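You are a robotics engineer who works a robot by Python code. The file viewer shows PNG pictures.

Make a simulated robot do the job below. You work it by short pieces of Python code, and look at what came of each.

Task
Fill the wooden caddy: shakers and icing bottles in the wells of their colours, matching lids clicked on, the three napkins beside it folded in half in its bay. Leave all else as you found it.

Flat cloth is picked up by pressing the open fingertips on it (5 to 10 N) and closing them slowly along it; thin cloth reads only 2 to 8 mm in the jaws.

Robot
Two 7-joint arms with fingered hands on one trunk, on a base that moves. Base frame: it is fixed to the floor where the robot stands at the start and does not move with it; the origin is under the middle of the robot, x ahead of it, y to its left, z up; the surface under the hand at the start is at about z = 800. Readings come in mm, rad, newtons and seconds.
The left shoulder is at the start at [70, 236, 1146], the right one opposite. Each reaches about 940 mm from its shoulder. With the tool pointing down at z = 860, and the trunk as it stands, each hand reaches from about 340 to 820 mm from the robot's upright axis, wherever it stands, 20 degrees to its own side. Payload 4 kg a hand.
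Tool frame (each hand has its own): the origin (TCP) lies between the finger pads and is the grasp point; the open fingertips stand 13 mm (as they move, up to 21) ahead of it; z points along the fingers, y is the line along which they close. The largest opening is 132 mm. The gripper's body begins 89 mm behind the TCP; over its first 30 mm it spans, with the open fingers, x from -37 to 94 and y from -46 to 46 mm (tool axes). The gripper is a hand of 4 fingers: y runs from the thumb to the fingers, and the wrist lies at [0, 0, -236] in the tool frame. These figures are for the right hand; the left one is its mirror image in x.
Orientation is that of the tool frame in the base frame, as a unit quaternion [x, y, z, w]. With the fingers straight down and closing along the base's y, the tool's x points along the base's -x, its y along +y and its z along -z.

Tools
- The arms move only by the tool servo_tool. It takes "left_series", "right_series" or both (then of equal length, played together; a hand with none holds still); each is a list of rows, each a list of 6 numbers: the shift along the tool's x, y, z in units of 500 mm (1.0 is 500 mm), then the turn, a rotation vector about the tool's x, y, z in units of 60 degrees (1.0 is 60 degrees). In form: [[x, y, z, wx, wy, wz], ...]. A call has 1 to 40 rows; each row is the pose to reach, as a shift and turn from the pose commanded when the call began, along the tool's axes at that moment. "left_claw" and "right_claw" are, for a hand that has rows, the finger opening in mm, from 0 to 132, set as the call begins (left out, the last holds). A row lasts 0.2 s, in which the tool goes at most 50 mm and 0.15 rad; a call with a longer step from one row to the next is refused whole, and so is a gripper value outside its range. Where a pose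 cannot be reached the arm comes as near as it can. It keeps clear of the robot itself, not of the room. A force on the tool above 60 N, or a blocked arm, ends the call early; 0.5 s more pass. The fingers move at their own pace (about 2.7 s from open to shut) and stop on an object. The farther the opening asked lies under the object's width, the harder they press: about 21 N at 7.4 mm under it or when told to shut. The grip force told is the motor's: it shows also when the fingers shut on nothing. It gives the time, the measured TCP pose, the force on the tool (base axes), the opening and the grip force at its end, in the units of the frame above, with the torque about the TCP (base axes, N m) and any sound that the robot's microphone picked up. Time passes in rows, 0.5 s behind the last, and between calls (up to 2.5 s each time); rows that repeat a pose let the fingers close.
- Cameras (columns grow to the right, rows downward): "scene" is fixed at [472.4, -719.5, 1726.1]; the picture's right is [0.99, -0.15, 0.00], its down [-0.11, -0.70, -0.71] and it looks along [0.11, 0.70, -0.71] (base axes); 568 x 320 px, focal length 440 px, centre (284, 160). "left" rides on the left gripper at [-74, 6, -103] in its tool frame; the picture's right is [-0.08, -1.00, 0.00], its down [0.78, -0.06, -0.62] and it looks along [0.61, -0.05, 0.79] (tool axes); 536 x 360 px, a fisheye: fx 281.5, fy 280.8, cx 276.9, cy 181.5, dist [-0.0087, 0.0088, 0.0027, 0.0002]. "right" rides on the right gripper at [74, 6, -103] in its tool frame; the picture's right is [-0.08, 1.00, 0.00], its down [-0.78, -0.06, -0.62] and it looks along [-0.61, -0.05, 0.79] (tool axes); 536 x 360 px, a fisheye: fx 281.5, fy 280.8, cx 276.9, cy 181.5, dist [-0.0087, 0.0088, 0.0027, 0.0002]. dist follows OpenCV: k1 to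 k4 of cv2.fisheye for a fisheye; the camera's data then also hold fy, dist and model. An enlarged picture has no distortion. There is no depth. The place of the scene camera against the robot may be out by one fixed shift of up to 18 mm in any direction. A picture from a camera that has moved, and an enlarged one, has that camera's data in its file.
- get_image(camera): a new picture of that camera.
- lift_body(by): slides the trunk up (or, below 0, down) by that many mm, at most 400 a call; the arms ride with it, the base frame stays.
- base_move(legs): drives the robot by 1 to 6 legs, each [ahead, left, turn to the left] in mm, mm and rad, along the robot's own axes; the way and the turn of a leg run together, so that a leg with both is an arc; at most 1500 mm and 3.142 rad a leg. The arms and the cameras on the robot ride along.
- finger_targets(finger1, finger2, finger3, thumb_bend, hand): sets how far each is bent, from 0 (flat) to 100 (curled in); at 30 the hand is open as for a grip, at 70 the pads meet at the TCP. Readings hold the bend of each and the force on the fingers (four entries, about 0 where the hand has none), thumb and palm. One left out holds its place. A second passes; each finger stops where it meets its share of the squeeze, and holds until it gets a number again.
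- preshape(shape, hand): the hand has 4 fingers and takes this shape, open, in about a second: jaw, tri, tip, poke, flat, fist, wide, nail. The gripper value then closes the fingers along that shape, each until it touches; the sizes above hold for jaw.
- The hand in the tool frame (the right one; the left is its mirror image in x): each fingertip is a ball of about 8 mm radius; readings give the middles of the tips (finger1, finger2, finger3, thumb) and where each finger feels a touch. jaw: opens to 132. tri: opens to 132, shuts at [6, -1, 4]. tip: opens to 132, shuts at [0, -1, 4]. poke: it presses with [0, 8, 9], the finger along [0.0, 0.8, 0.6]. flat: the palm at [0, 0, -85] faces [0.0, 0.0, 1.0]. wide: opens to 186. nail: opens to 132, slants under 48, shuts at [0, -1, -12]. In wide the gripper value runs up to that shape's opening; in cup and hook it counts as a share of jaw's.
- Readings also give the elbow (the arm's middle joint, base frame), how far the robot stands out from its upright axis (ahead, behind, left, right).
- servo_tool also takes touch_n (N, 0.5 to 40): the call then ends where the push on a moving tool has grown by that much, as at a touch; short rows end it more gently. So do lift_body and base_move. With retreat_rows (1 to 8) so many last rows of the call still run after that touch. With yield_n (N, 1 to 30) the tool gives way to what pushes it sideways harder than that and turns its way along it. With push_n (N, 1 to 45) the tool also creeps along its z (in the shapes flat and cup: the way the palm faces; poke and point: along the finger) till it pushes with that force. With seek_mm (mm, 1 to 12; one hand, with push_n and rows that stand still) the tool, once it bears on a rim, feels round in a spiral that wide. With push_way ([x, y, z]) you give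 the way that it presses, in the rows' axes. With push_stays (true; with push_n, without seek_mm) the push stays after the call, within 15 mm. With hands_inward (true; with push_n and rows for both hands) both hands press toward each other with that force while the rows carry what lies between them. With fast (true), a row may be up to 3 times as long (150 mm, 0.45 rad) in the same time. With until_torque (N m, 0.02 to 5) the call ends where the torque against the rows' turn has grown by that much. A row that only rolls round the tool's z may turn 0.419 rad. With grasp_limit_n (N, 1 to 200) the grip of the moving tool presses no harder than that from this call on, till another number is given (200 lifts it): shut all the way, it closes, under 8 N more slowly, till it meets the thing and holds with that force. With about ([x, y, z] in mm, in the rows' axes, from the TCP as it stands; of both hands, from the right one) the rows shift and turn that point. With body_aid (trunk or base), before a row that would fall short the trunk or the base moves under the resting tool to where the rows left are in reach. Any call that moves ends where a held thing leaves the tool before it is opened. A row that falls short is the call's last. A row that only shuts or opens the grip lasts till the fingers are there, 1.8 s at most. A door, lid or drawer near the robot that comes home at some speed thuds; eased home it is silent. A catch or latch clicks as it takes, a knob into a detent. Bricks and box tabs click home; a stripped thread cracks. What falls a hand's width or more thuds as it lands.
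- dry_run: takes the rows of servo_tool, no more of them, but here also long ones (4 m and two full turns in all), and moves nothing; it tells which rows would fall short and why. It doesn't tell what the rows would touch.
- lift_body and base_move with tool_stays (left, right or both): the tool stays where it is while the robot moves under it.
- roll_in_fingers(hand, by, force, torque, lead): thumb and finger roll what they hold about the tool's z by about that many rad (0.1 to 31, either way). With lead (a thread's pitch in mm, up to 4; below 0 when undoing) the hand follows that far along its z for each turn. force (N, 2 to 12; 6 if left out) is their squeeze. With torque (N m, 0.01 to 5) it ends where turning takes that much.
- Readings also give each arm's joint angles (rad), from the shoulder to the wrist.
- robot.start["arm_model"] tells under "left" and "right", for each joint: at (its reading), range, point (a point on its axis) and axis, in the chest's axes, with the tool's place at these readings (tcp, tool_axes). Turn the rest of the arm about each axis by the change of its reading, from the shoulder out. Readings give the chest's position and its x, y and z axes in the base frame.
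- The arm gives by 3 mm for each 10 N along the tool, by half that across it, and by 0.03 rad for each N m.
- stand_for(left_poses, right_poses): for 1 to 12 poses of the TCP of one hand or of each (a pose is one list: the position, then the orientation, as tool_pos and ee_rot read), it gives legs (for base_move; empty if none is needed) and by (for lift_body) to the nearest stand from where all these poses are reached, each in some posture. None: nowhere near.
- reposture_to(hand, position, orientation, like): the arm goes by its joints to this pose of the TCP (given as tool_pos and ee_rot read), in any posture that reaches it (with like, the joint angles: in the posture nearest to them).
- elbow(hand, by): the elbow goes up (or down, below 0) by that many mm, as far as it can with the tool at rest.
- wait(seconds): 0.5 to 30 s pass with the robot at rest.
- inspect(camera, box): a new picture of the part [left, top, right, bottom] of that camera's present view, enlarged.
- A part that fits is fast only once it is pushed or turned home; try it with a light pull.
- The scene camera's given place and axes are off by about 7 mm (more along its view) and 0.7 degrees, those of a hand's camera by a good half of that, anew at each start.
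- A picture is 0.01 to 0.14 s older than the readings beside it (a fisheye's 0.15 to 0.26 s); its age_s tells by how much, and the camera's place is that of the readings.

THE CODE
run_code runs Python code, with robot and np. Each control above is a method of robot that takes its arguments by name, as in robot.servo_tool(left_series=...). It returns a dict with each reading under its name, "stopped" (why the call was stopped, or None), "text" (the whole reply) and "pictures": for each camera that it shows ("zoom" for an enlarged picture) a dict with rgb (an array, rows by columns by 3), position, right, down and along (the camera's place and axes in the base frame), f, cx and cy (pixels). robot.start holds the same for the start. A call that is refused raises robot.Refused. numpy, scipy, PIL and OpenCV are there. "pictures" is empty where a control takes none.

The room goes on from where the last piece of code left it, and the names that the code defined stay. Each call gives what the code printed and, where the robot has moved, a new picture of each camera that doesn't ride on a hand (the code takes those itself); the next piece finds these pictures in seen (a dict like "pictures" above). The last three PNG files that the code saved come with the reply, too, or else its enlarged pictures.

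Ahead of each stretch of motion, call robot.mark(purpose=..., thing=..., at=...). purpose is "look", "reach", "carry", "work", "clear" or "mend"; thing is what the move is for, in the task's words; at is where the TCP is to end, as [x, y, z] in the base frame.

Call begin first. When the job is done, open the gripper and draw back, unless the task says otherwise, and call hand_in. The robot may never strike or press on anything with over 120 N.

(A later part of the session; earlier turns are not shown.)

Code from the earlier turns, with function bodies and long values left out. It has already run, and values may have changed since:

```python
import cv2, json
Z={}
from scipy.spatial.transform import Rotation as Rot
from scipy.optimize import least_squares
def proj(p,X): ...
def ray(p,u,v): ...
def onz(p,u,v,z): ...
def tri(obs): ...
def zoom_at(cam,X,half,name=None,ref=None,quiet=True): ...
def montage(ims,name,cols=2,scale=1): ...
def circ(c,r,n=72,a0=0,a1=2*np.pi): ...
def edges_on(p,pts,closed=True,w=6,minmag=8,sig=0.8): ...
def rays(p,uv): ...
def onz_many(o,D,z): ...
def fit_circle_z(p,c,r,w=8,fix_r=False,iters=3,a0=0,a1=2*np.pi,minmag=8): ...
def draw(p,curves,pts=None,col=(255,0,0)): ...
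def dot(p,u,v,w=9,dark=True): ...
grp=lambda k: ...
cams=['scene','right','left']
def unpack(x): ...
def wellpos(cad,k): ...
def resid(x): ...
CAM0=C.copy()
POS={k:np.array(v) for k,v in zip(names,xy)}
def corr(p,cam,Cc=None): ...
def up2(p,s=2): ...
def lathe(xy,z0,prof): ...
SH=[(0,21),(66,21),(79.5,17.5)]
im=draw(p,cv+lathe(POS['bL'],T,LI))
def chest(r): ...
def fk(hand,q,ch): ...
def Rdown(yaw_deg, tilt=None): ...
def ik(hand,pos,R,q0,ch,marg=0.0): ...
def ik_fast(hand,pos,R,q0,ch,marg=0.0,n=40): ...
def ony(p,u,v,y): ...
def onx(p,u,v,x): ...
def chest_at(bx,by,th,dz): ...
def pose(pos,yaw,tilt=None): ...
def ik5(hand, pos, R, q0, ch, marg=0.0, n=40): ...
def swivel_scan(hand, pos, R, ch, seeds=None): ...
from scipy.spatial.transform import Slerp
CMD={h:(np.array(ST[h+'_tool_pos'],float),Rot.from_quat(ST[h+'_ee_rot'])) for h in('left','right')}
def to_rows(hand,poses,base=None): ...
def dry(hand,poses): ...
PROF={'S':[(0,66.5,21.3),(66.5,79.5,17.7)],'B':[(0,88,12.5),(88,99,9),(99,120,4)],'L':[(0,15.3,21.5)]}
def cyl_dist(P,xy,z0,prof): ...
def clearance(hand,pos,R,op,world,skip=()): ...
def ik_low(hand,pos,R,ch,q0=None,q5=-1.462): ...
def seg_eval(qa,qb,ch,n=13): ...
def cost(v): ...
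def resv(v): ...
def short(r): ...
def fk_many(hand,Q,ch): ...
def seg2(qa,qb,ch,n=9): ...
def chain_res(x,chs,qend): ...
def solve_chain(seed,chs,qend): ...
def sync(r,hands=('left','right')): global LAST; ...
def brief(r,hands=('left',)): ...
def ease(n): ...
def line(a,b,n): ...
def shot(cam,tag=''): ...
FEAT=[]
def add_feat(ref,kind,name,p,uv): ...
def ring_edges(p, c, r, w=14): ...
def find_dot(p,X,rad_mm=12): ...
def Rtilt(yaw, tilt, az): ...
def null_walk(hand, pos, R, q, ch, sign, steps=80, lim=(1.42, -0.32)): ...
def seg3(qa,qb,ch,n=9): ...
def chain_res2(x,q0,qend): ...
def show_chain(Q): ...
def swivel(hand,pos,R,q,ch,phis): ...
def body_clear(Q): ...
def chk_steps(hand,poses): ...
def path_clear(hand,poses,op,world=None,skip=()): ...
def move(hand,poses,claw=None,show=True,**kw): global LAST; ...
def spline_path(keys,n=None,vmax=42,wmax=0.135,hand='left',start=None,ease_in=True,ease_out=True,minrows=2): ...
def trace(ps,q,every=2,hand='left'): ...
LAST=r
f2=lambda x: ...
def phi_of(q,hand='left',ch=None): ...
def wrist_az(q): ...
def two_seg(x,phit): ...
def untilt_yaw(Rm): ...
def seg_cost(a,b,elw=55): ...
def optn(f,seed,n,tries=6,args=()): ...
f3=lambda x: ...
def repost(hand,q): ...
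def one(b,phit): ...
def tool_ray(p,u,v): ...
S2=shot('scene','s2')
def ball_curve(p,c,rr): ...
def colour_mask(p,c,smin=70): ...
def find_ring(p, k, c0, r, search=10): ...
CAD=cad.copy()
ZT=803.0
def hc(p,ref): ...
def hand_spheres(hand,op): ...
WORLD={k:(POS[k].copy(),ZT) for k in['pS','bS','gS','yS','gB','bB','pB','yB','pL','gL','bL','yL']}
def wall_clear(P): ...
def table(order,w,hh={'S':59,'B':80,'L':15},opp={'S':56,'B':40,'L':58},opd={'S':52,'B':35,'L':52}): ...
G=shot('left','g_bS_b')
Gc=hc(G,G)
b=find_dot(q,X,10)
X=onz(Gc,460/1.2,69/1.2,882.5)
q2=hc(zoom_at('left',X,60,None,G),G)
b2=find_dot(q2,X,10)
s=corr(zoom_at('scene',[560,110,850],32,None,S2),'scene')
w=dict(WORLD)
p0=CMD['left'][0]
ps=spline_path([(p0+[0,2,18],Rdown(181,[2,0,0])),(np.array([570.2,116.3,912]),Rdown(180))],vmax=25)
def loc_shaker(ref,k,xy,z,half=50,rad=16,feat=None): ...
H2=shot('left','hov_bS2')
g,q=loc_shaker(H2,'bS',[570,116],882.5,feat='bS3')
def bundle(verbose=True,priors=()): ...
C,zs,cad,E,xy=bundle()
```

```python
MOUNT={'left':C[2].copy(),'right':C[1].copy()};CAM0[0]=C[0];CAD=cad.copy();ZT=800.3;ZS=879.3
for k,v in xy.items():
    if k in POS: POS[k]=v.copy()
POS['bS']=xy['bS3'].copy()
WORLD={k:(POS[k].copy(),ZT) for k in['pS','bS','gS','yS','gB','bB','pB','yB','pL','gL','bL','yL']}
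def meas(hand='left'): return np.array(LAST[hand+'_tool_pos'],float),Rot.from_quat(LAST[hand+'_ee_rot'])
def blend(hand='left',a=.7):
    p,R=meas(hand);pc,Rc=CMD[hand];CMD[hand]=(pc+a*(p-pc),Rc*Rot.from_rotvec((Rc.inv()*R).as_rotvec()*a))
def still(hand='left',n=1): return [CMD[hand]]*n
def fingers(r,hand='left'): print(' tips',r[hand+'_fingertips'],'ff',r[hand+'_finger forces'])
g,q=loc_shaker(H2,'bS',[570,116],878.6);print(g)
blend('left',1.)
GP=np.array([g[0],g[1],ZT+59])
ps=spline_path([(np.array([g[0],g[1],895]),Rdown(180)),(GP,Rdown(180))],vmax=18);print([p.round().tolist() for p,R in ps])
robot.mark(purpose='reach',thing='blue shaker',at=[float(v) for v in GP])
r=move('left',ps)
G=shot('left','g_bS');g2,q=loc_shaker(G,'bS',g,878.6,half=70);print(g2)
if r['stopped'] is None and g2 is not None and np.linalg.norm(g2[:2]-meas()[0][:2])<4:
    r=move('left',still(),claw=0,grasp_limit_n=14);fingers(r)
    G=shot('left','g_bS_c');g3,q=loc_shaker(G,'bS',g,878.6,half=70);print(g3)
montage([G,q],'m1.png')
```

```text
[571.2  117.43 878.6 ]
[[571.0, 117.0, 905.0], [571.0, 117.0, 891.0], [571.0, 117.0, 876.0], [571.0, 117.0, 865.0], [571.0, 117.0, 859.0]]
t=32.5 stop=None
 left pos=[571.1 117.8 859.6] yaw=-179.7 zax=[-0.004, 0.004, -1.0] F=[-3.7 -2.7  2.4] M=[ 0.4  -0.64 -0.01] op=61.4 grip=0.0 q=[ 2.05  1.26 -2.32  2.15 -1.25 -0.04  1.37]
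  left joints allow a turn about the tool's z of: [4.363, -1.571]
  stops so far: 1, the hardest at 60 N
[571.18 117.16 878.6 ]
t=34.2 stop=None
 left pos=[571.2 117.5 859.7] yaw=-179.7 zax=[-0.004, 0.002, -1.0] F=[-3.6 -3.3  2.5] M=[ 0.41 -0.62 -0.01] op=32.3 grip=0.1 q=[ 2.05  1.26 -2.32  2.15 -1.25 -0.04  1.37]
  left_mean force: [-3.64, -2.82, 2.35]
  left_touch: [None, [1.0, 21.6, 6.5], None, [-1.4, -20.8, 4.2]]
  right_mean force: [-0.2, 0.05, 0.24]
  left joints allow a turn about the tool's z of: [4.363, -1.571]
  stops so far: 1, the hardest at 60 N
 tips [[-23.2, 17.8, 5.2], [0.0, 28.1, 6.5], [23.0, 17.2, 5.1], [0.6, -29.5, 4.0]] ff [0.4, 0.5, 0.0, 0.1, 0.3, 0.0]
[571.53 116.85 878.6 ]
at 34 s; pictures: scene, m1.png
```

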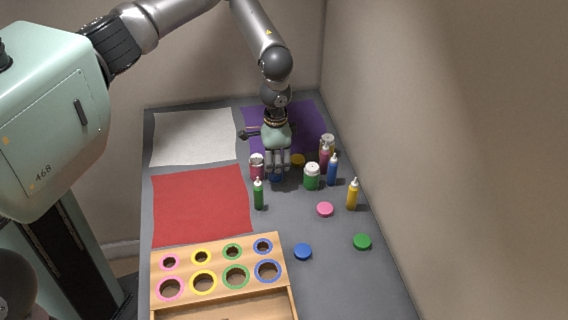

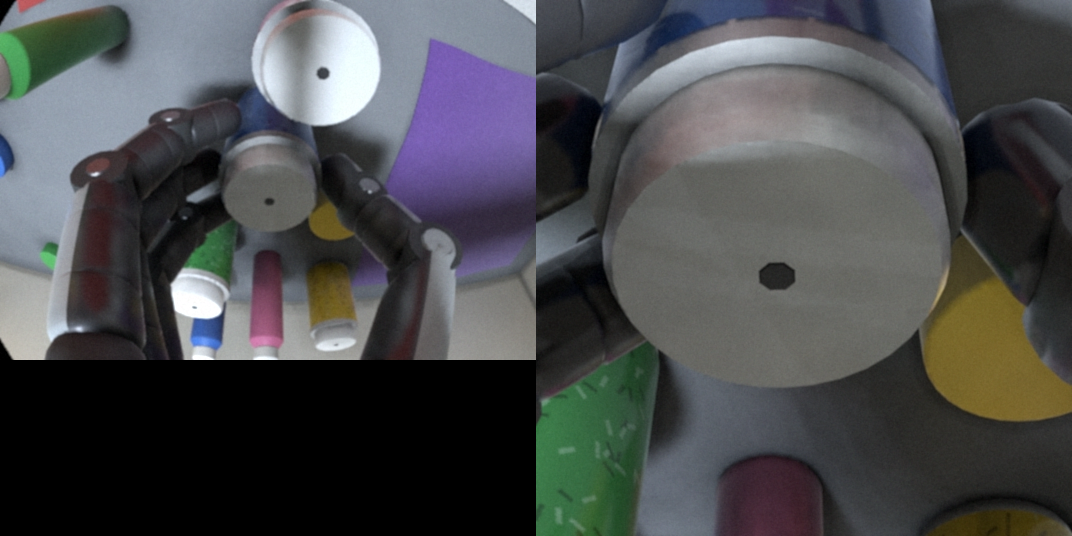

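```python
def held_clear(poses,kind,drop,world,skip=()):
    # drop: TCP height above the held thing's bottom
    best=(1e9,None);r={'S':21.3,'B':12.5,'L':21.5}[kind]
    cx=np.array([np.cos(CAD[3]),np.sin(CAD[3])]);cy=np.array([-cx[1],cx[0]])
    for p,R in poses:
        zb=p[2]-drop
        for k,(c,z0) in world.items():
            if k in skip: continue
            d=np.hypot(*(p[:2]-c))
            for a,b,rr in PROF[k[1]]:
                dd=max(d-r-rr,zb-(z0+b))
                if dd<best[0]: best=(dd,k)
        u=(p[:2]-CAD[:2])@cx;v=(p[:2]-CAD[:2])@cy
        dd=max(np.hypot(max(-45-u,u-262,0),max(-215-v,v-108,0))-r,zb-CAD[2])
        if dd<best[0]: best=(dd,'caddy')
    return best
def dense(ps,hand='left',m=3):
    out=[];prev=CMD[hand]
    for a in ps:
        sl=Slerp([0,1],Rot.concatenate([prev[1],a[1]]))
        out+=[(prev[0]+(a[0]-prev[0])*t,sl(t)) for t in np.linspace(0,1,m+1)[1:]];prev=a
    return out
blend()
W=wellpos(CAD,'bW')[0];HV=np.array([W[0],W[1],CAD[2]+10+59.4]);print(HV)
ps=spline_path([(np.array([572,116,885.]),Rdown(180)),(np.array([577,70,930.]),Rdown(180)),(np.array([574,-20,940.]),Rdown(181)),(np.array([535,-150,932.]),Rdown(183)),(HV,Rdown(183.5))],vmax=40)
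D=dense(ps);print(len(ps),path_clear('left',D,41,skip=('bS',)),held_clear(D[3:],'S',59.4,WORLD,('bS',)),short(dry('left',ps)))
robot.mark(purpose='carry',thing='blue shaker',at=[float(v) for v in HV])
r=move('left',ps);fingers(r)
V1=shot('left','hv_bW');S3=shot('scene','s3')
q=zoom_at('left',W+[0,0,25],110,'cur',V1);s=zoom_at('scene',W+[0,0,20],27,'cur_s',S3)
montage([V1,q,s],'m1.png',cols=2)
```

```text
[ 513.6  -195.9   911.08]
11 (np.float64(19.377979729858318), 'pS') (np.float64(10.0), 'caddy') every row is in reach
t=37.8 stop=None
 left pos=[ 513.1 -195.9  910.3] yaw=-176.3 zax=[0.002, 0.004, -1.0] F=[-3.4 -2.6  1.1] M=[ 0.39 -0.57 -0.02] op=27.7 grip=14.7 q=[ 1.89  0.35 -2.    1.81 -1.2   0.21  2.02]
  left_touch: [[-19.7, 12.2, 3.9], [0.7, 20.1, 6.0], [18.5, 4.1, 4.9], [0.5, -21.6, 3.7]]
  left joints allow a turn about the tool's z of: [5.236, -1.047]
  stops so far: 1, the hardest at 60 N
 tips [[-23.2, 15.9, 4.5], [-0.6, 26.1, 5.4], [22.8, 7.1, 4.6], [0.1, -27.9, 3.3]] ff [4.7, 4.7, 4.8, 0.0, 12.9, 0.0]
at 38 s; pictures: scene, m1.png
```

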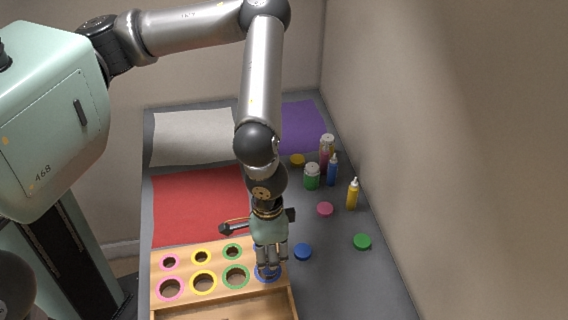

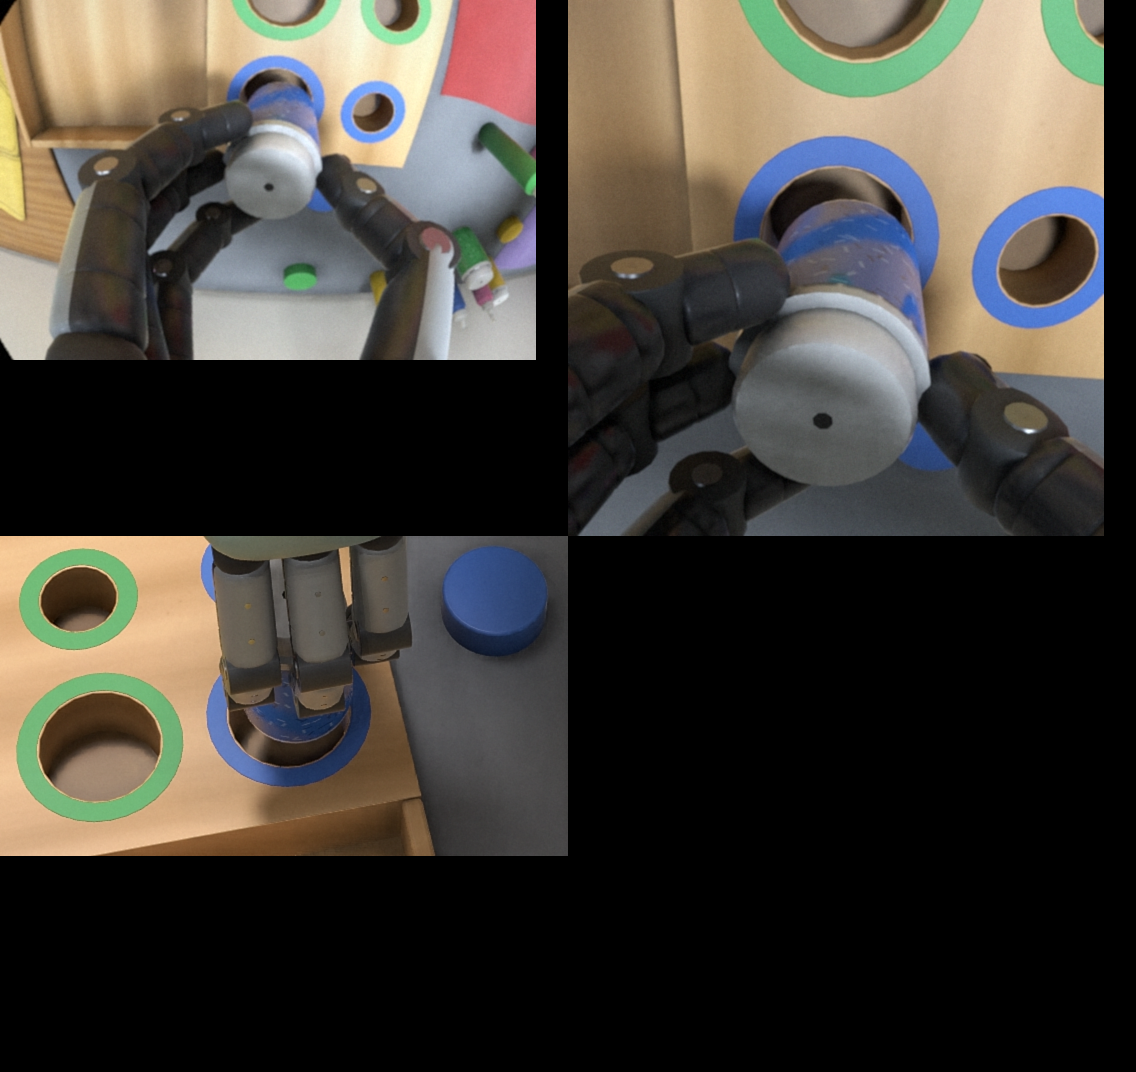

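```python
s=up2(corr(zoom_at('scene',[*POS['pS'],845],27,None,S3),'scene'))
for h,r,a0,a1 in[(79,17.5,0,2*np.pi),(66,21.2,np.radians(-175),np.radians(-10)),(0,20.5,np.radians(-170),np.radians(-15))]:
    c,rr,e,sd,fr=fit_circle_z(s,[*POS['pS'],ZT+h],r,w=6,a0=a0,a1=a1,minmag=3);print(h,c,round(rr,2),round(sd,2),round(fr,2))
G2=hc(H2,H2)
c,rr,e,sd,fr=fit_circle_z(up2(G2),[*POS['bS'],878.6],17.3,w=5,minmag=2);print('hand cam top',c,rr,sd,fr)
im=draw(s,lathe(POS['pS'],ZT,[(0,20.5),(62,21.2),(66,21.2),(79,17.5)]))
q=hc(zoom_at('left',W+[0,0,35],85,'cur',V1),V1)
montage([im[:,300:836],q],'m1.png',scale=1.5)
```

```text
Traceback (most recent call last):
  File "code65", line 4, in <module>
    c,rr,e,sd,fr=fit_circle_z(s,[*POS['pS'],ZT+h],r,w=6,a0=a0,a1=a1,minmag=3);print(h,c,round(rr,2),round(sd,2),round(fr,2))
                 ~~~~~~~~~~~~^^^^^^^^^^^^^^^^^^^^^^^^^^^^^^^^^^^^^^^^^^^^^^^^
  File "code8", line 34, in fit_circle_z
    Q=onz_many(p['position'],rays(p,e),c[2])[:,:2]
      ~~~~~~~~^^^^^^^^^^^^^^^^^^^^^^^^^^^^^^
  File "code8", line 29, in onz_many
    t=(z-o[2])/D[:,2]; return o+D*t[:,None]
               ~^^^^^
IndexError: too many indices for array: array is 1-dimensional, but 2 were indexed
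at 38 s; pictures: 191_zoom.png
```

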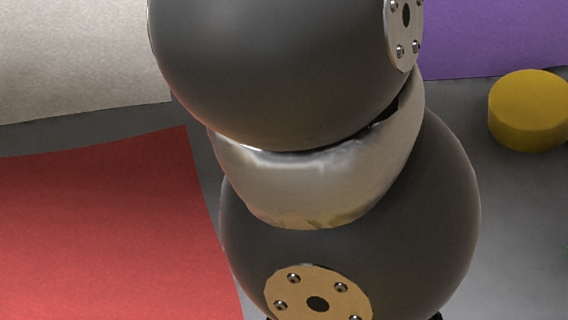

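```python
s=up2(corr(Z['s1_a'],'scene'));b0=xy['bS']
for h,r,a0,a1 in[(79.5,17.5,0,2*np.pi),(66,21.2,np.radians(-175),np.radians(-10)),(0.5,20.5,np.radians(-170),np.radians(-15))]:
    c,rr,e,sd,fr=fit_circle_z(s,[*b0,ZT+h],r,w=4,a0=a0,a1=a1,minmag=3);print(h,c,round(rr,2),round(sd,2),round(fr,2))
G2=hc(H2,H2)
c,rr,e,sd,fr=fit_circle_z(up2(G2),[*POS['bS'],878.6],17.3,w=5,minmag=2);print('hand cam top',c,rr,sd,fr)
u,v=proj(s,[*b0,840])[0].astype(int)
im=draw(s,lathe(b0,ZT,[(0.5,20.5),(62,21.2),(66,21.2),(79.5,17.5)]))
q=hc(zoom_at('left',W+[0,0,35],85,'cur',V1),V1)
montage([cv2.resize(im[v-180:v+180,u-180:u+180],(536,536)),q],'m1.png',scale=1.5)
```

```text
79.5 [574.07  28.33 879.8 ] 16.92 0.08 1.0
66 [574.26  29.62 866.3 ] 21.07 0.09 1.0
0.5 [574.09  27.43 800.8 ] 19.4 0.26 1.0
hand cam top [570.79 117.72 878.6 ] 17.296250452084028 0.2503294073918814 1.0
at 38 s; pictures: m1.png
```

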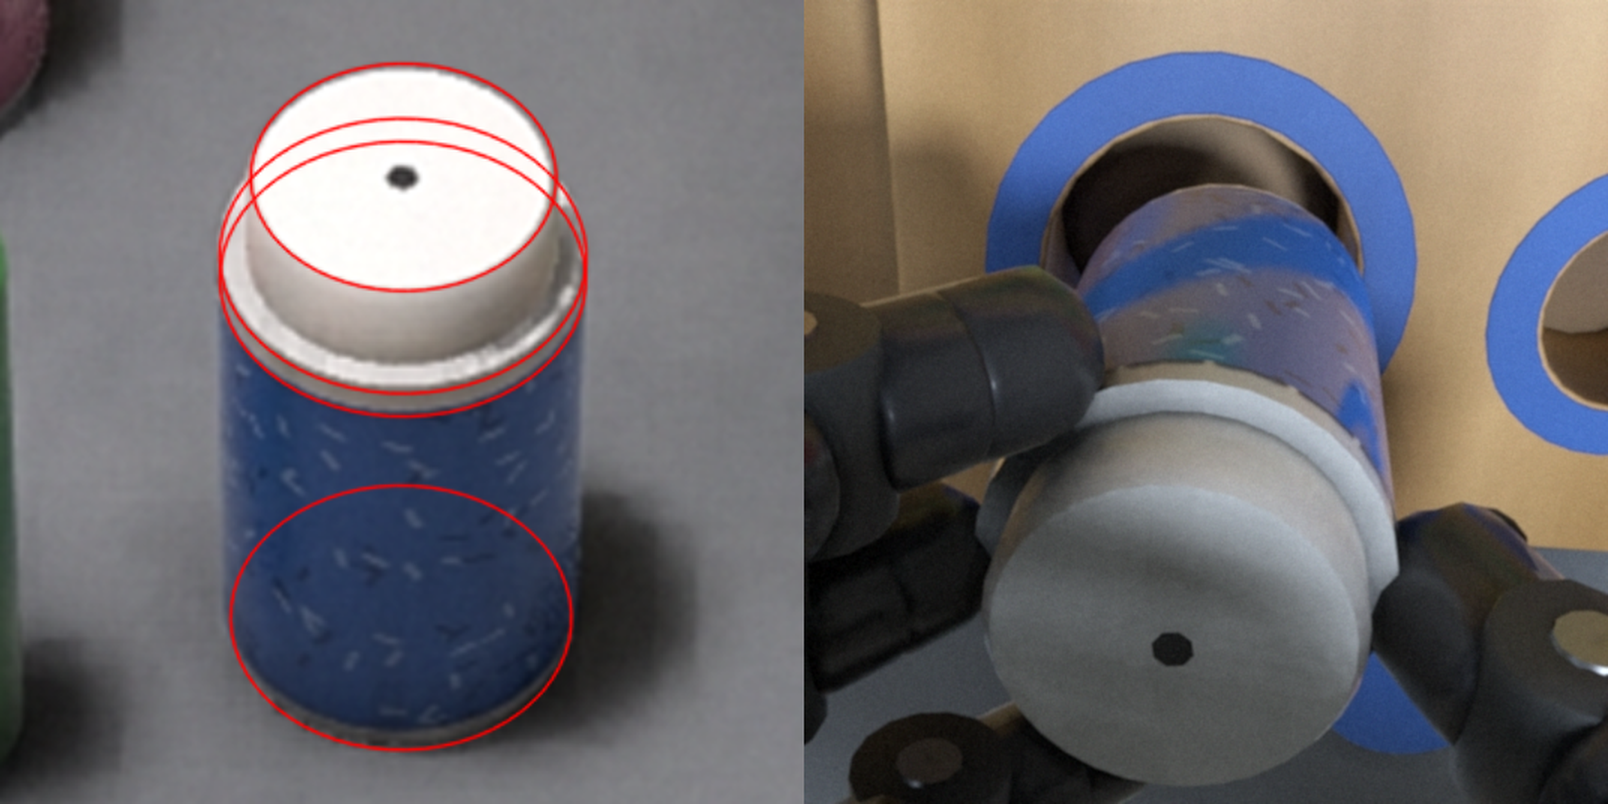

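```python
def fit_caddy(ref,keys,half=40,zs=None):
    """shift (dx,dy,dz) of the caddy as this picture sees it, from its rings"""
    obs=[];cam=ref['cam']
    for k in keys:
        c,r=wellpos(CAD,k);u,v=proj(ref,c)[0];H,Wd=ref['rgb'].shape[:2]
        if not(5<u<Wd-5 and -25<v<H-5): continue
        hh=np.abs(proj(ref,circ(c,r+5,12))-[u,v]).max()
        try: q=zoom_at(cam,c,max(hh,27),None,ref)
        except Exception as e: continue
        q=corr(q,'scene') if cam=='scene' else hc(q,ref)
        o=find_ring(q,k,c,r,search=7)
        if o and o[3]>.2: obs.append((k,q['position'],rays(q,o[2]),o[3],o[0]-c,o[1]-r))
    def f(x):
        out=[]
        for k,o,D,*_ in obs:
            c,r=wellpos(CAD+np.array([0,0,0,0,0,0,0,0]),k);c=c+x[:3]
            c0=wellpos(CAD,keys[0])[0];d=c-x[:3]-c0;c[:2]+=x[3]*np.array([-d[1],d[0]])
            Q=onz_many(o,D,c[2]);out.append((np.linalg.norm(Q[:,:2]-c[:2],axis=1)-r)/.15)
        out.append([x[2]/(.05 if cam=='scene' else 1.),x[3]/.002]);return np.concatenate(out)
    s=least_squares(f,np.zeros(4),loss='soft_l1')
    return s.x,[(o[0],round(o[3],2)) for o in obs],np.std(s.fun[:-2])*.15
def frame_of(x):
    R=Rot.from_rotvec([x[3],x[4],0]).as_matrix();return x[:3],R
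def ring3(x,h,r,cam_o,mode,n=60):
    b,R=frame_of(x);c=b+R[:,2]*h
    d=R.T@(cam_o-c);a=np.arctan2(d[1],d[0])
    half={'all':np.pi,'near':np.arccos(min(r/max(np.hypot(d[0],d[1]),r+.01),1))*.95,'near+':np.radians(95)}[mode]
    t=a+np.linspace(-half,half,n)
    return c+(np.stack([r*np.cos(t),r*np.sin(t),0*t],1))@R.T
def sides3(x,h0,h1,r,cam_o,n=16):
    b,R=frame_of(x);d=R.T@(cam_o-b);a=np.arctan2(d[1],d[0]);ac=np.arccos(r/np.hypot(d[0],d[1]));hs=np.linspace(h0,h1,n)
    return [b+np.stack([np.full(n,r*np.cos(a+s*ac)),np.full(n,r*np.sin(a+s*ac)),hs],1)@R.T for s in(-1,1)]
MODEL={'S':dict(rings=[(79.3,16.95,'all'),(67,21.07,'near+'),(1.5,20.5,'near')],sides=[(4,58,20.7)],top=79.3)}
def model_curves(kind,x,o,which=None):
    m=MODEL[kind];cv=[ring3(x,h,r,o,md) for h,r,md in m['rings']]
    for h0,h1,r in m['sides']: cv+=sides3(x,h0,h1,r,o)
    return cv
def occluded(pts,o,spheres):
    if spheres is None: return np.zeros(len(pts),bool)
    D=pts-o;L=np.linalg.norm(D,axis=1);D=D/L[:,None];Cc=spheres[:,:3]-o;t=D@Cc.T
    d2=(Cc**2).sum(1)[None]-t**2
    return ((d2<(spheres[:,3]+1.0)[None]**2)&(t<L[:,None]+2)).any(1)
def live_spheres(hand='left'):
    tp,Rt=meas(hand);tips=np.array(LAST[hand+'_fingertips']);S=[]
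    for i,t in enumerate(tips):
        if i<3: P=[t,(t[0],50+(t[1]-38)*.55,-21),(t[0],55,-54),(t[0],34,-92)];r=[8.2,10,12,12]
        else: P=[t,(0,-(43+(-t[1]-39)*.75),-21),(0,-56,-51),(0,-34,-90)];r=[9.2,11.5,13,13]
        for a,b,ra,rb in zip(P[:-1],P[1:],r[:-1],r[1:]):
            for u in np.linspace(0,1,7): S.append([*(Rt.apply(np.array(a)*(1-u)+np.array(b)*u)+tp),ra*(1-u)+rb*u])
    return np.array(S)
def fit_obj(kind,x0,pics,dots=(),wins=(2.5,1.5,.9,.6),prior=(3,3,1.0,.08,.08),spheres=None,minmag=4,skip=None):
    x=np.array(x0,float);x0=x.copy()
    for w in wins:
        obs=[]
        for ip,p in enumerate(pics):
            o=p['position'];pxmm=np.linalg.norm(proj(p,x[:3]+p['right'])[0]-proj(p,x[:3])[0])
            for ic,cv in enumerate(model_curves(kind,x,o)):
                if skip and (ip,ic) in skip: continue
                vis=~occluded(cv,o,spheres)
                e=edges_on(p,cv,closed=False,w=max(2.5,w*pxmm),minmag=minmag)
                if len(e)<3: continue
                uv=proj(p,cv);j=np.linalg.norm(e[:,None]-uv[None],axis=2).argmin(1);e=e[vis[j]]
                if len(e)>=3: obs.append((ip,ic,e,pxmm))
        def f(x):
            out=[];cc={}
            for ip,ic,e,pxmm in obs:
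                p=pics[ip]
                if ip not in cc: cc[ip]=model_curves(kind,x,p['position'])
                uv=proj(p,cc[ip][ic]);j=np.linalg.norm(e[:,None]-uv[None],axis=2).argmin(1)
                tg=np.gradient(uv,axis=0);tg/=np.linalg.norm(tg,axis=1)[:,None]
                d=e-uv[j];out.append((d[:,0]*tg[j,1]-d[:,1]*tg[j,0])/pxmm/.25)
            b,R=frame_of(x)
            for p,uv in dots: out.append(np.cross(b+R[:,2]*MODEL[kind]['top']-p['position'],ray(p,*uv))/.06)
            out.append((x-x0)/np.array(prior));return np.concatenate(out)
        s=least_squares(f,x,loss='cauchy',f_scale=1.+w,x_scale=[1,1,1,.01,.01]);x=s.x
    ims=[draw(p,model_curves(kind,x,p['position']),np.vstack([e for ip2,ic,e,_ in obs if ip2==ip]+[np.zeros((1,2))])) for ip,p in enumerate(pics)]
    return x,ims
dh,info,sd=fit_caddy(V1,['bW','bw','gW','gw']);print('hand',dh,info,sd)
ds,info,sd=fit_caddy(S3,['bW','gW','gw','yW']);print('scene',ds,info,sd)
q=hc(zoom_at('left',W+[0,0,35],85,'cur',V1),V1);tp,Rt=meas()
b=find_dot(q,tp+[0,0,19],10);print('dot',onz(q,*b[0],tp[2]+19.0)-tp)
s=corr(zoom_at('scene',W+[0,0,20],27,None,S3),'scene');s['position']=s['position']+dh[:3]-ds[:3]
SP=live_spheres()
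x,ims=fit_obj('S',[tp[0]+1.5,tp[1]+3,tp[2]-60,.05,0],[q],[(q,b[0])],spheres=SP);print('hand only',x[:3]-(W+dh[:3]),np.degrees(x[3:]))
x2_,ims=fit_obj('S',x,[q,s],[(q,b[0])],spheres=SP,wins=(1.5,.9,.6));print('both',x2_[:3]-(W+dh[:3]),np.degrees(x2_[3:]),x2_[:3]-tp)
montage(ims,'m1.png',scale=1.5)
```

```text
hand [-4.55  1.94 -0.57 -0.  ] [('bW', np.float64(0.55)), ('bw', np.float64(1.0)), ('gW', np.float64(0.56)), ('gw', np.float64(0.71))] 0.06321925893214346
scene [-0.   -0.13 -0.   -0.  ] [('bW', np.float64(0.65)), ('gW', np.float64(1.0)), ('gw', np.float64(1.0)), ('yW', np.float64(1.0))] 0.11340249741688181
dot [-6.83 -1.66 19.  ]
hand only [5.14 2.39 3.51] [3.63 1.53]
both [4.91 3.48 0.12] [4.52 2.72] [  0.86   5.42 -69.08]
at 38 s; pictures: m1.png
```

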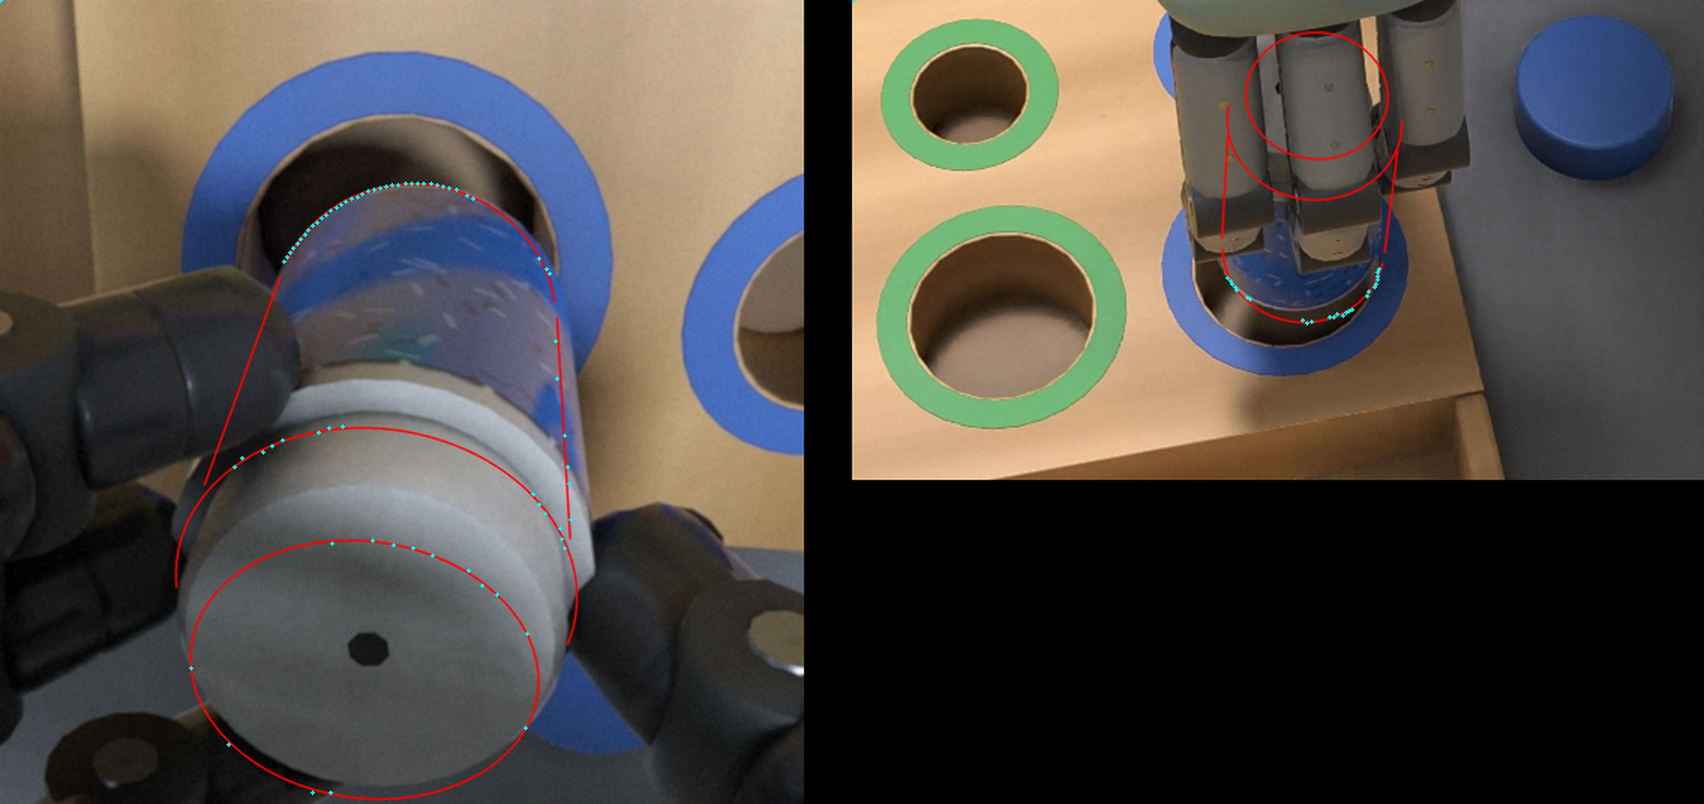

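```python
def x_from(top,bot):
    a=(top-bot);a/=np.linalg.norm(a);return np.array([*bot,-a[1],a[0]])
top=onz(q,*b[0],tp[2]+19.0);Wt=W+dh[:3]
x0=x_from(top,np.array([Wt[0]+4,Wt[1]+3,tp[2]-60]))
x,ims=fit_obj('S',x0,[q],[(q,b[0])],spheres=SP,wins=(1.2,.8,.6),prior=(3,3,.5,.08,.08),minmag=2.5);print('hand only',x[:3]-Wt,np.degrees(x[3:]),x[:3]-tp)
x2_,ims=fit_obj('S',x,[q,s],[(q,b[0])],spheres=SP,wins=(1.2,.8,.6),prior=(3,3,.5,.08,.08),minmag=2.5);print('both',x2_[:3]-Wt,np.degrees(x2_[3:]),x2_[:3]-tp)
montage(ims,'m1.png',scale=1.5)
```

```text
hand only [2.81 3.44 8.94] [ 5.15 -3.73] [ -1.24   5.39 -60.25]
both [3.14 3.49 7.64] [ 5.06 -3.47] [ -0.91   5.44 -61.56]
at 38 s; pictures: m1.png
```

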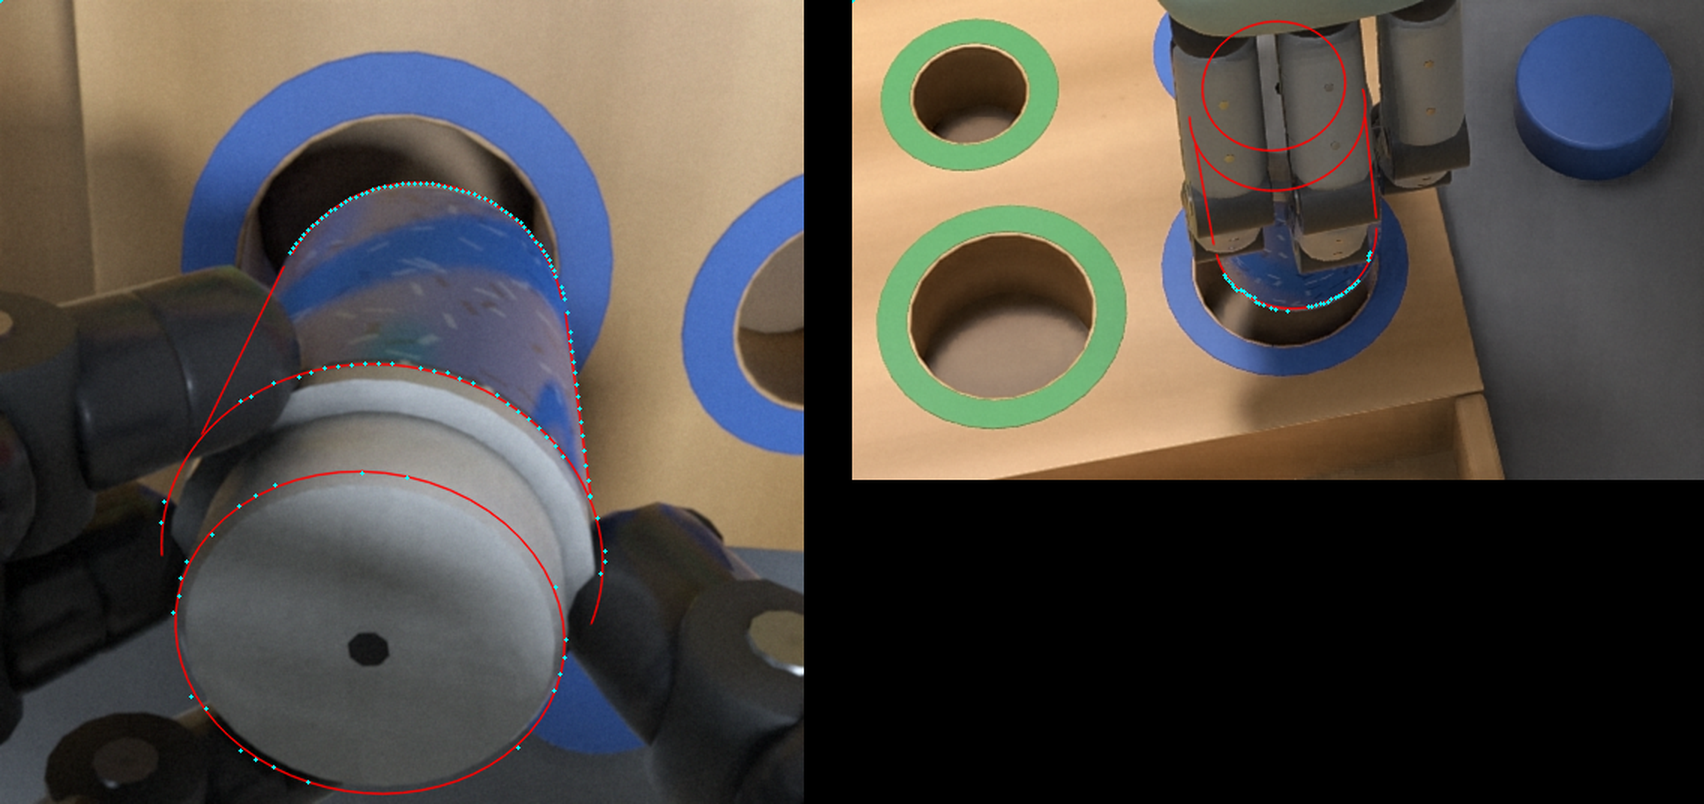

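```python
Gc=up2(hc(G,G),4);Vc=up2(hc(V1,V1),4)
a=draw(Gc,lathe([571.5,116.85],ZT-1,[(79.3,16.95),(67,21.07),(1.5,20.5)]))[300:950,760:1410]
x=x2_.copy()
res=[]
for dz in(-2,-4,-6):
    top=onz(q,*b[0],tp[2]+19.0+dz);x0=x_from(top,np.array([Wt[0]+3.5,Wt[1]+3.4,tp[2]-60+dz]))
    x,ims=fit_obj('S',x0,[q,s],[(q,b[0])],spheres=SP,wins=(1.0,.7,.5),prior=(3,3,2,.08,.08),minmag=2.0);print(dz,x[:3]-Wt,np.degrees(x[3:]),x[:3]-tp);res.append((x,ims))
montage([cv2.resize(a,(536,536))]+[r_[1][0] for r_ in res],'m1.png',scale=1.2)
montage([r_[1][1] for r_ in res],'m2.png',cols=2,scale=1.2)
```

```text
-2 [3.71 3.7  5.68] [ 5.01 -3.2 ] [ -0.34   5.65 -63.51]
-4 [4.04 4.46 4.12] [ 5.49 -1.84] [ -0.     6.41 -65.07]
-6 [4.02 4.24 4.07] [ 5.34 -1.81] [ -0.03   6.19 -65.13]
at 38 s; pictures: m1.png, m2.png
```

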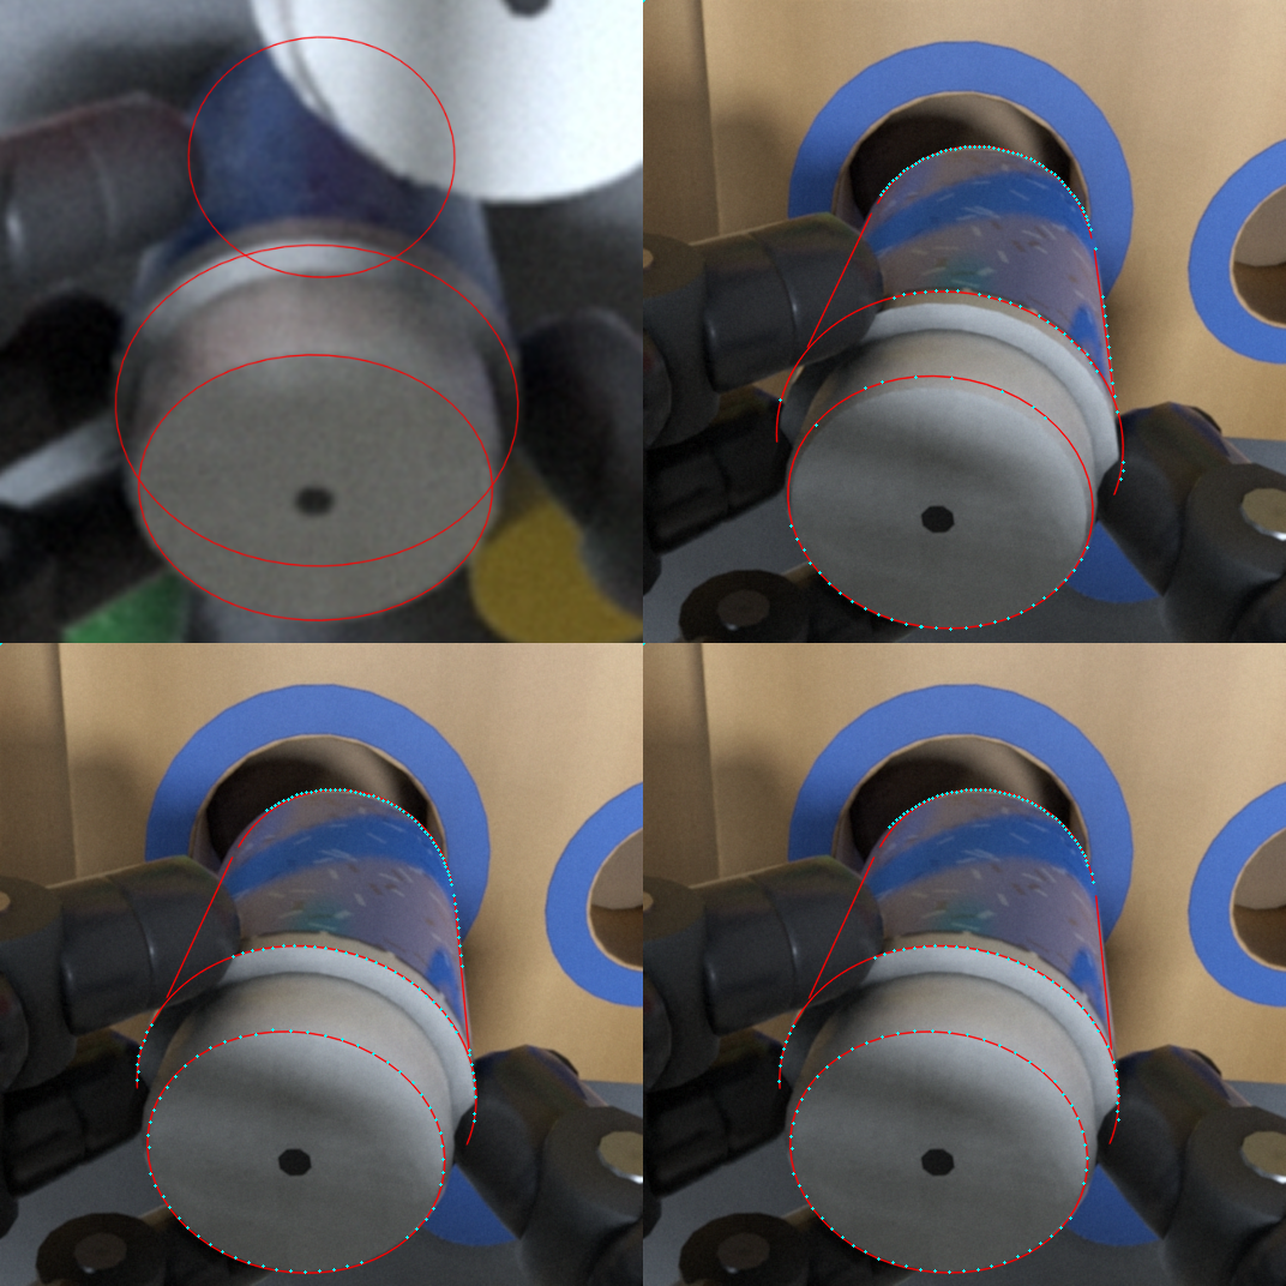

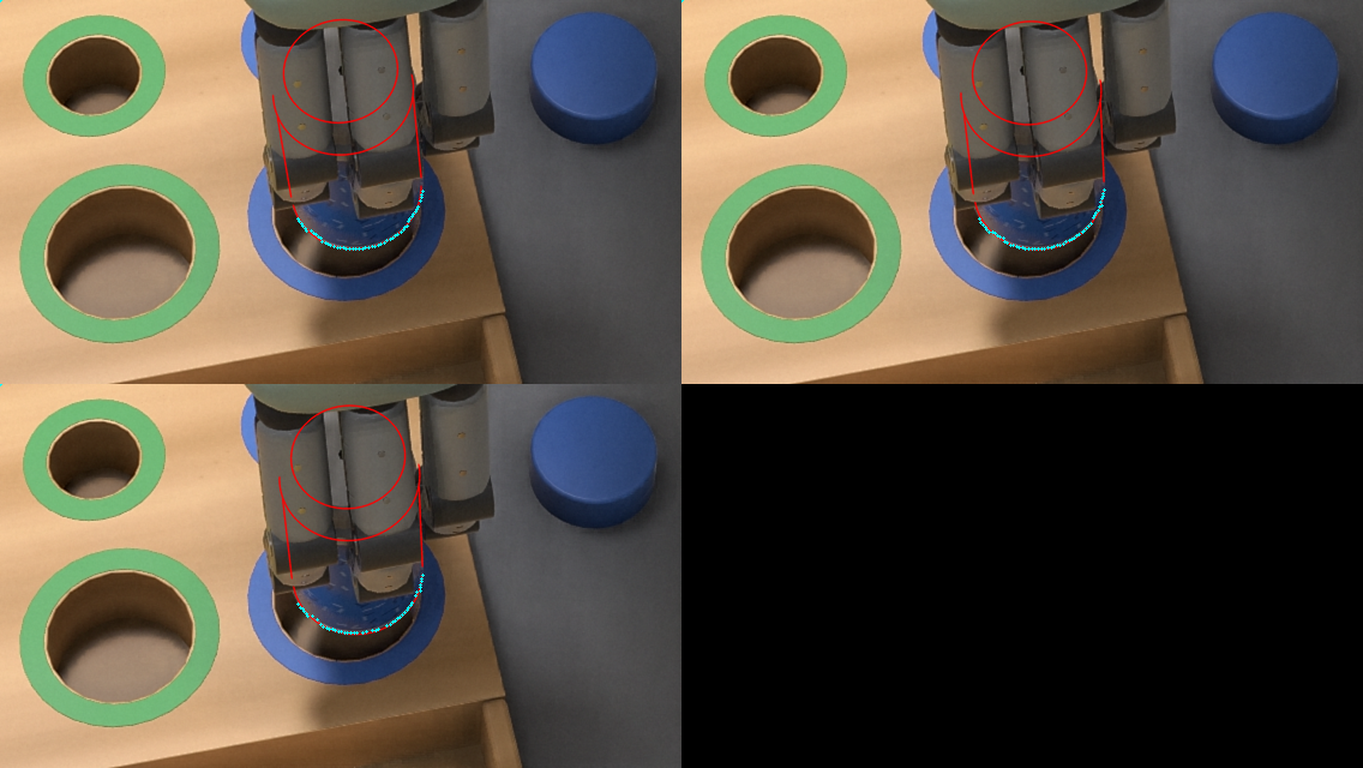

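```python
def aligned_pose(x,target,hand='left'):
    """tool pose that makes the held axis upright with its foot at target"""
    tp,Rt=meas(hand);Rc=Rot.from_rotvec([x[3],x[4],0]).inv()
    return np.asarray(target)+Rc.apply(tp-x[:3]),Rc*Rt
x=res[2][0];blend('left',1.)
A=aligned_pose(x,Wt+[0,0,4.5])
ps=line(CMD['left'],A,2)+[(A[0]+[0,0,-d],A[1]) for d in(2,7,14,22,30,36,40)]
print(A[0],chk_steps('left',ps))
robot.mark(purpose='carry',thing='blue shaker',at=[float(v) for v in A[0]+[0,0,-33]])
r=move('left',ps,touch_n=5);fingers(r);print('foot below rim',A[0][2]-r['left_tool_pos'][2]-4.5)
V2=shot('left','in_bW');s=zoom_at('scene',W+[0,0,20],27,'cur_s',S3)
montage([V2,s],'m1.png',scale=1.3)
```

```text
[ 511.14 -194.06  910.99] (np.float64(8.0), 0.049156279752627825)
t=40.6 stop=stopped in row 9 (left hand): the force on the tool changed by as much as was asked; the commanded pose now lies on the row's line, as far along as the tool got
 left pos=[ 511.3 -194.9  876.8] yaw=-176.2 zax=[-0.031, -0.085, -0.996] F=[-0.2 -0.2  1. ] M=[ 0.02 -0.02  0.01] op=27.4 grip=14.1 q=[ 1.8   0.44 -2.    1.84 -1.11  0.11  1.99]
  left_touch: [[-18.6, 12.1, 4.5], [0.7, 20.2, 5.0], [17.9, 5.1, 4.5], [-0.3, -20.8, 3.8]]
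  left joints allow a turn about the tool's z of: [5.236, -1.047]
  stops so far: 1, the hardest at 60 N
  stopped in row 9 (left hand): the force on the tool changed by as much as was asked; the commanded pose now lies on the row's line, as far along as the tool got
 tips [[-23.2, 15.9, 4.5], [-0.6, 26.1, 5.4], [22.5, 7.6, 4.6], [0.1, -27.9, 3.3]] ff [5.7, 4.9, 4.6, 0.0, 12.9, 0.0]
foot below rim 29.69091652327529
at 41 s; pictures: scene, m1.png
```

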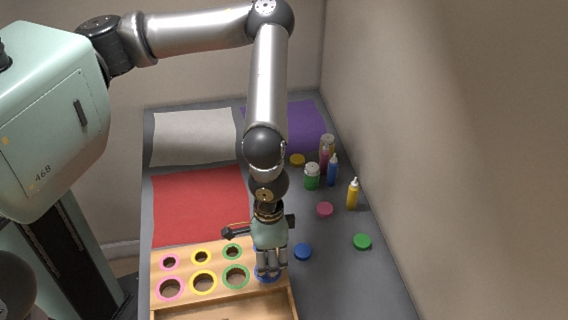

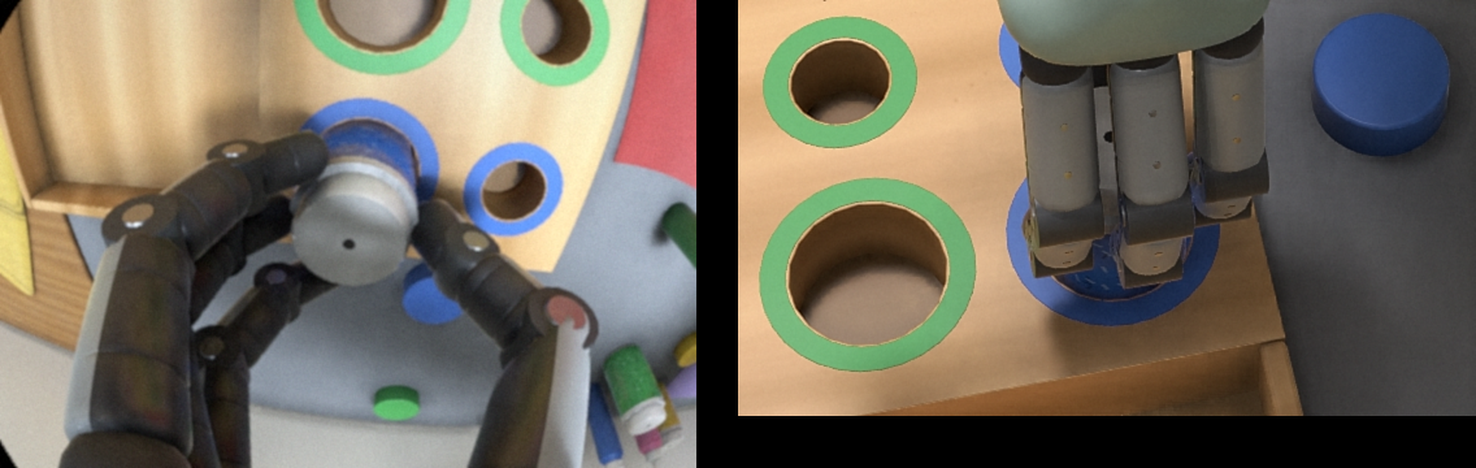

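```python
def release(thing,op,hand='left'):
    robot.mark(purpose='clear',thing=thing,at=[float(v) for v in meas(hand)[0]])
    r=move(hand,still(hand),claw=op,show=False);print('open',r[hand+'_opening'],r[hand+'_finger forces']);blend(hand,1.);return r
def go_hover(thing,keys,op,skip=(),hand='left',minc=5,claw=None):
    ps=spline_path(keys,hand=hand);D=dense(ps,hand);c=path_clear(hand,D[3:],op,skip=skip);d=short(dry(hand,ps));print(len(ps),'clear',c,d)
    assert c[0]>minc and 'every row' in d
    robot.mark(purpose='reach',thing=thing,at=[float(v) for v in ps[-1][0]])
    r=move(hand,ps,claw=op if claw is None else claw);blend(hand,1.);return r
ZF=ZT+11.5
release('blue shaker',56)
WORLD['bS']=(wellpos(CAD,'bW')[0][:2],ZF)
p0=CMD['left'][0]
r=go_hover('green shaker',[(p0+[0,0,38],Rdown(184,[-2,1,0])),(np.array([570,-120,945.]),Rdown(185)),(np.array([655,40,940.]),Rdown(186)),(np.array([*POS['gS'],912.]),Rdown(186))],56,skip=('bS',))
H=shot('left','hov_gS');g,q=loc_shaker(H,'gS',POS['gS'],878.6,feat='gS');print(g,POS['gS'])
S4=shot('scene');s=zoom_at('scene',W+[0,0,20],27,'cur_s',S4)
montage([H,s,q],'m1.png')
```

```text
open 57.4 [0.1, 0.0, 0.0, 0.1, 0.0, 0.0]
11 clear (np.float64(24.583074901540318), 'gS') every row is in reach
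t=45.7 stop=None
 left pos=[666.5  75.4 911.9] yaw=-174.2 zax=[0.006, -0.004, -1.0] F=[ 0.2 -0.1 -0.2] M=[0.   0.03 0.  ] op=56.1 grip=0.1 q=[ 2.06  1.05 -2.23  1.82 -1.28  0.16  1.35]
  left joints allow a turn about the tool's z of: [4.363, -1.571]
  stops so far: 1, the hardest at 60 N
[665.15  74.53 878.6 ] [665.38  76.5 ]
at 46 s; pictures: scene, m1.png
```

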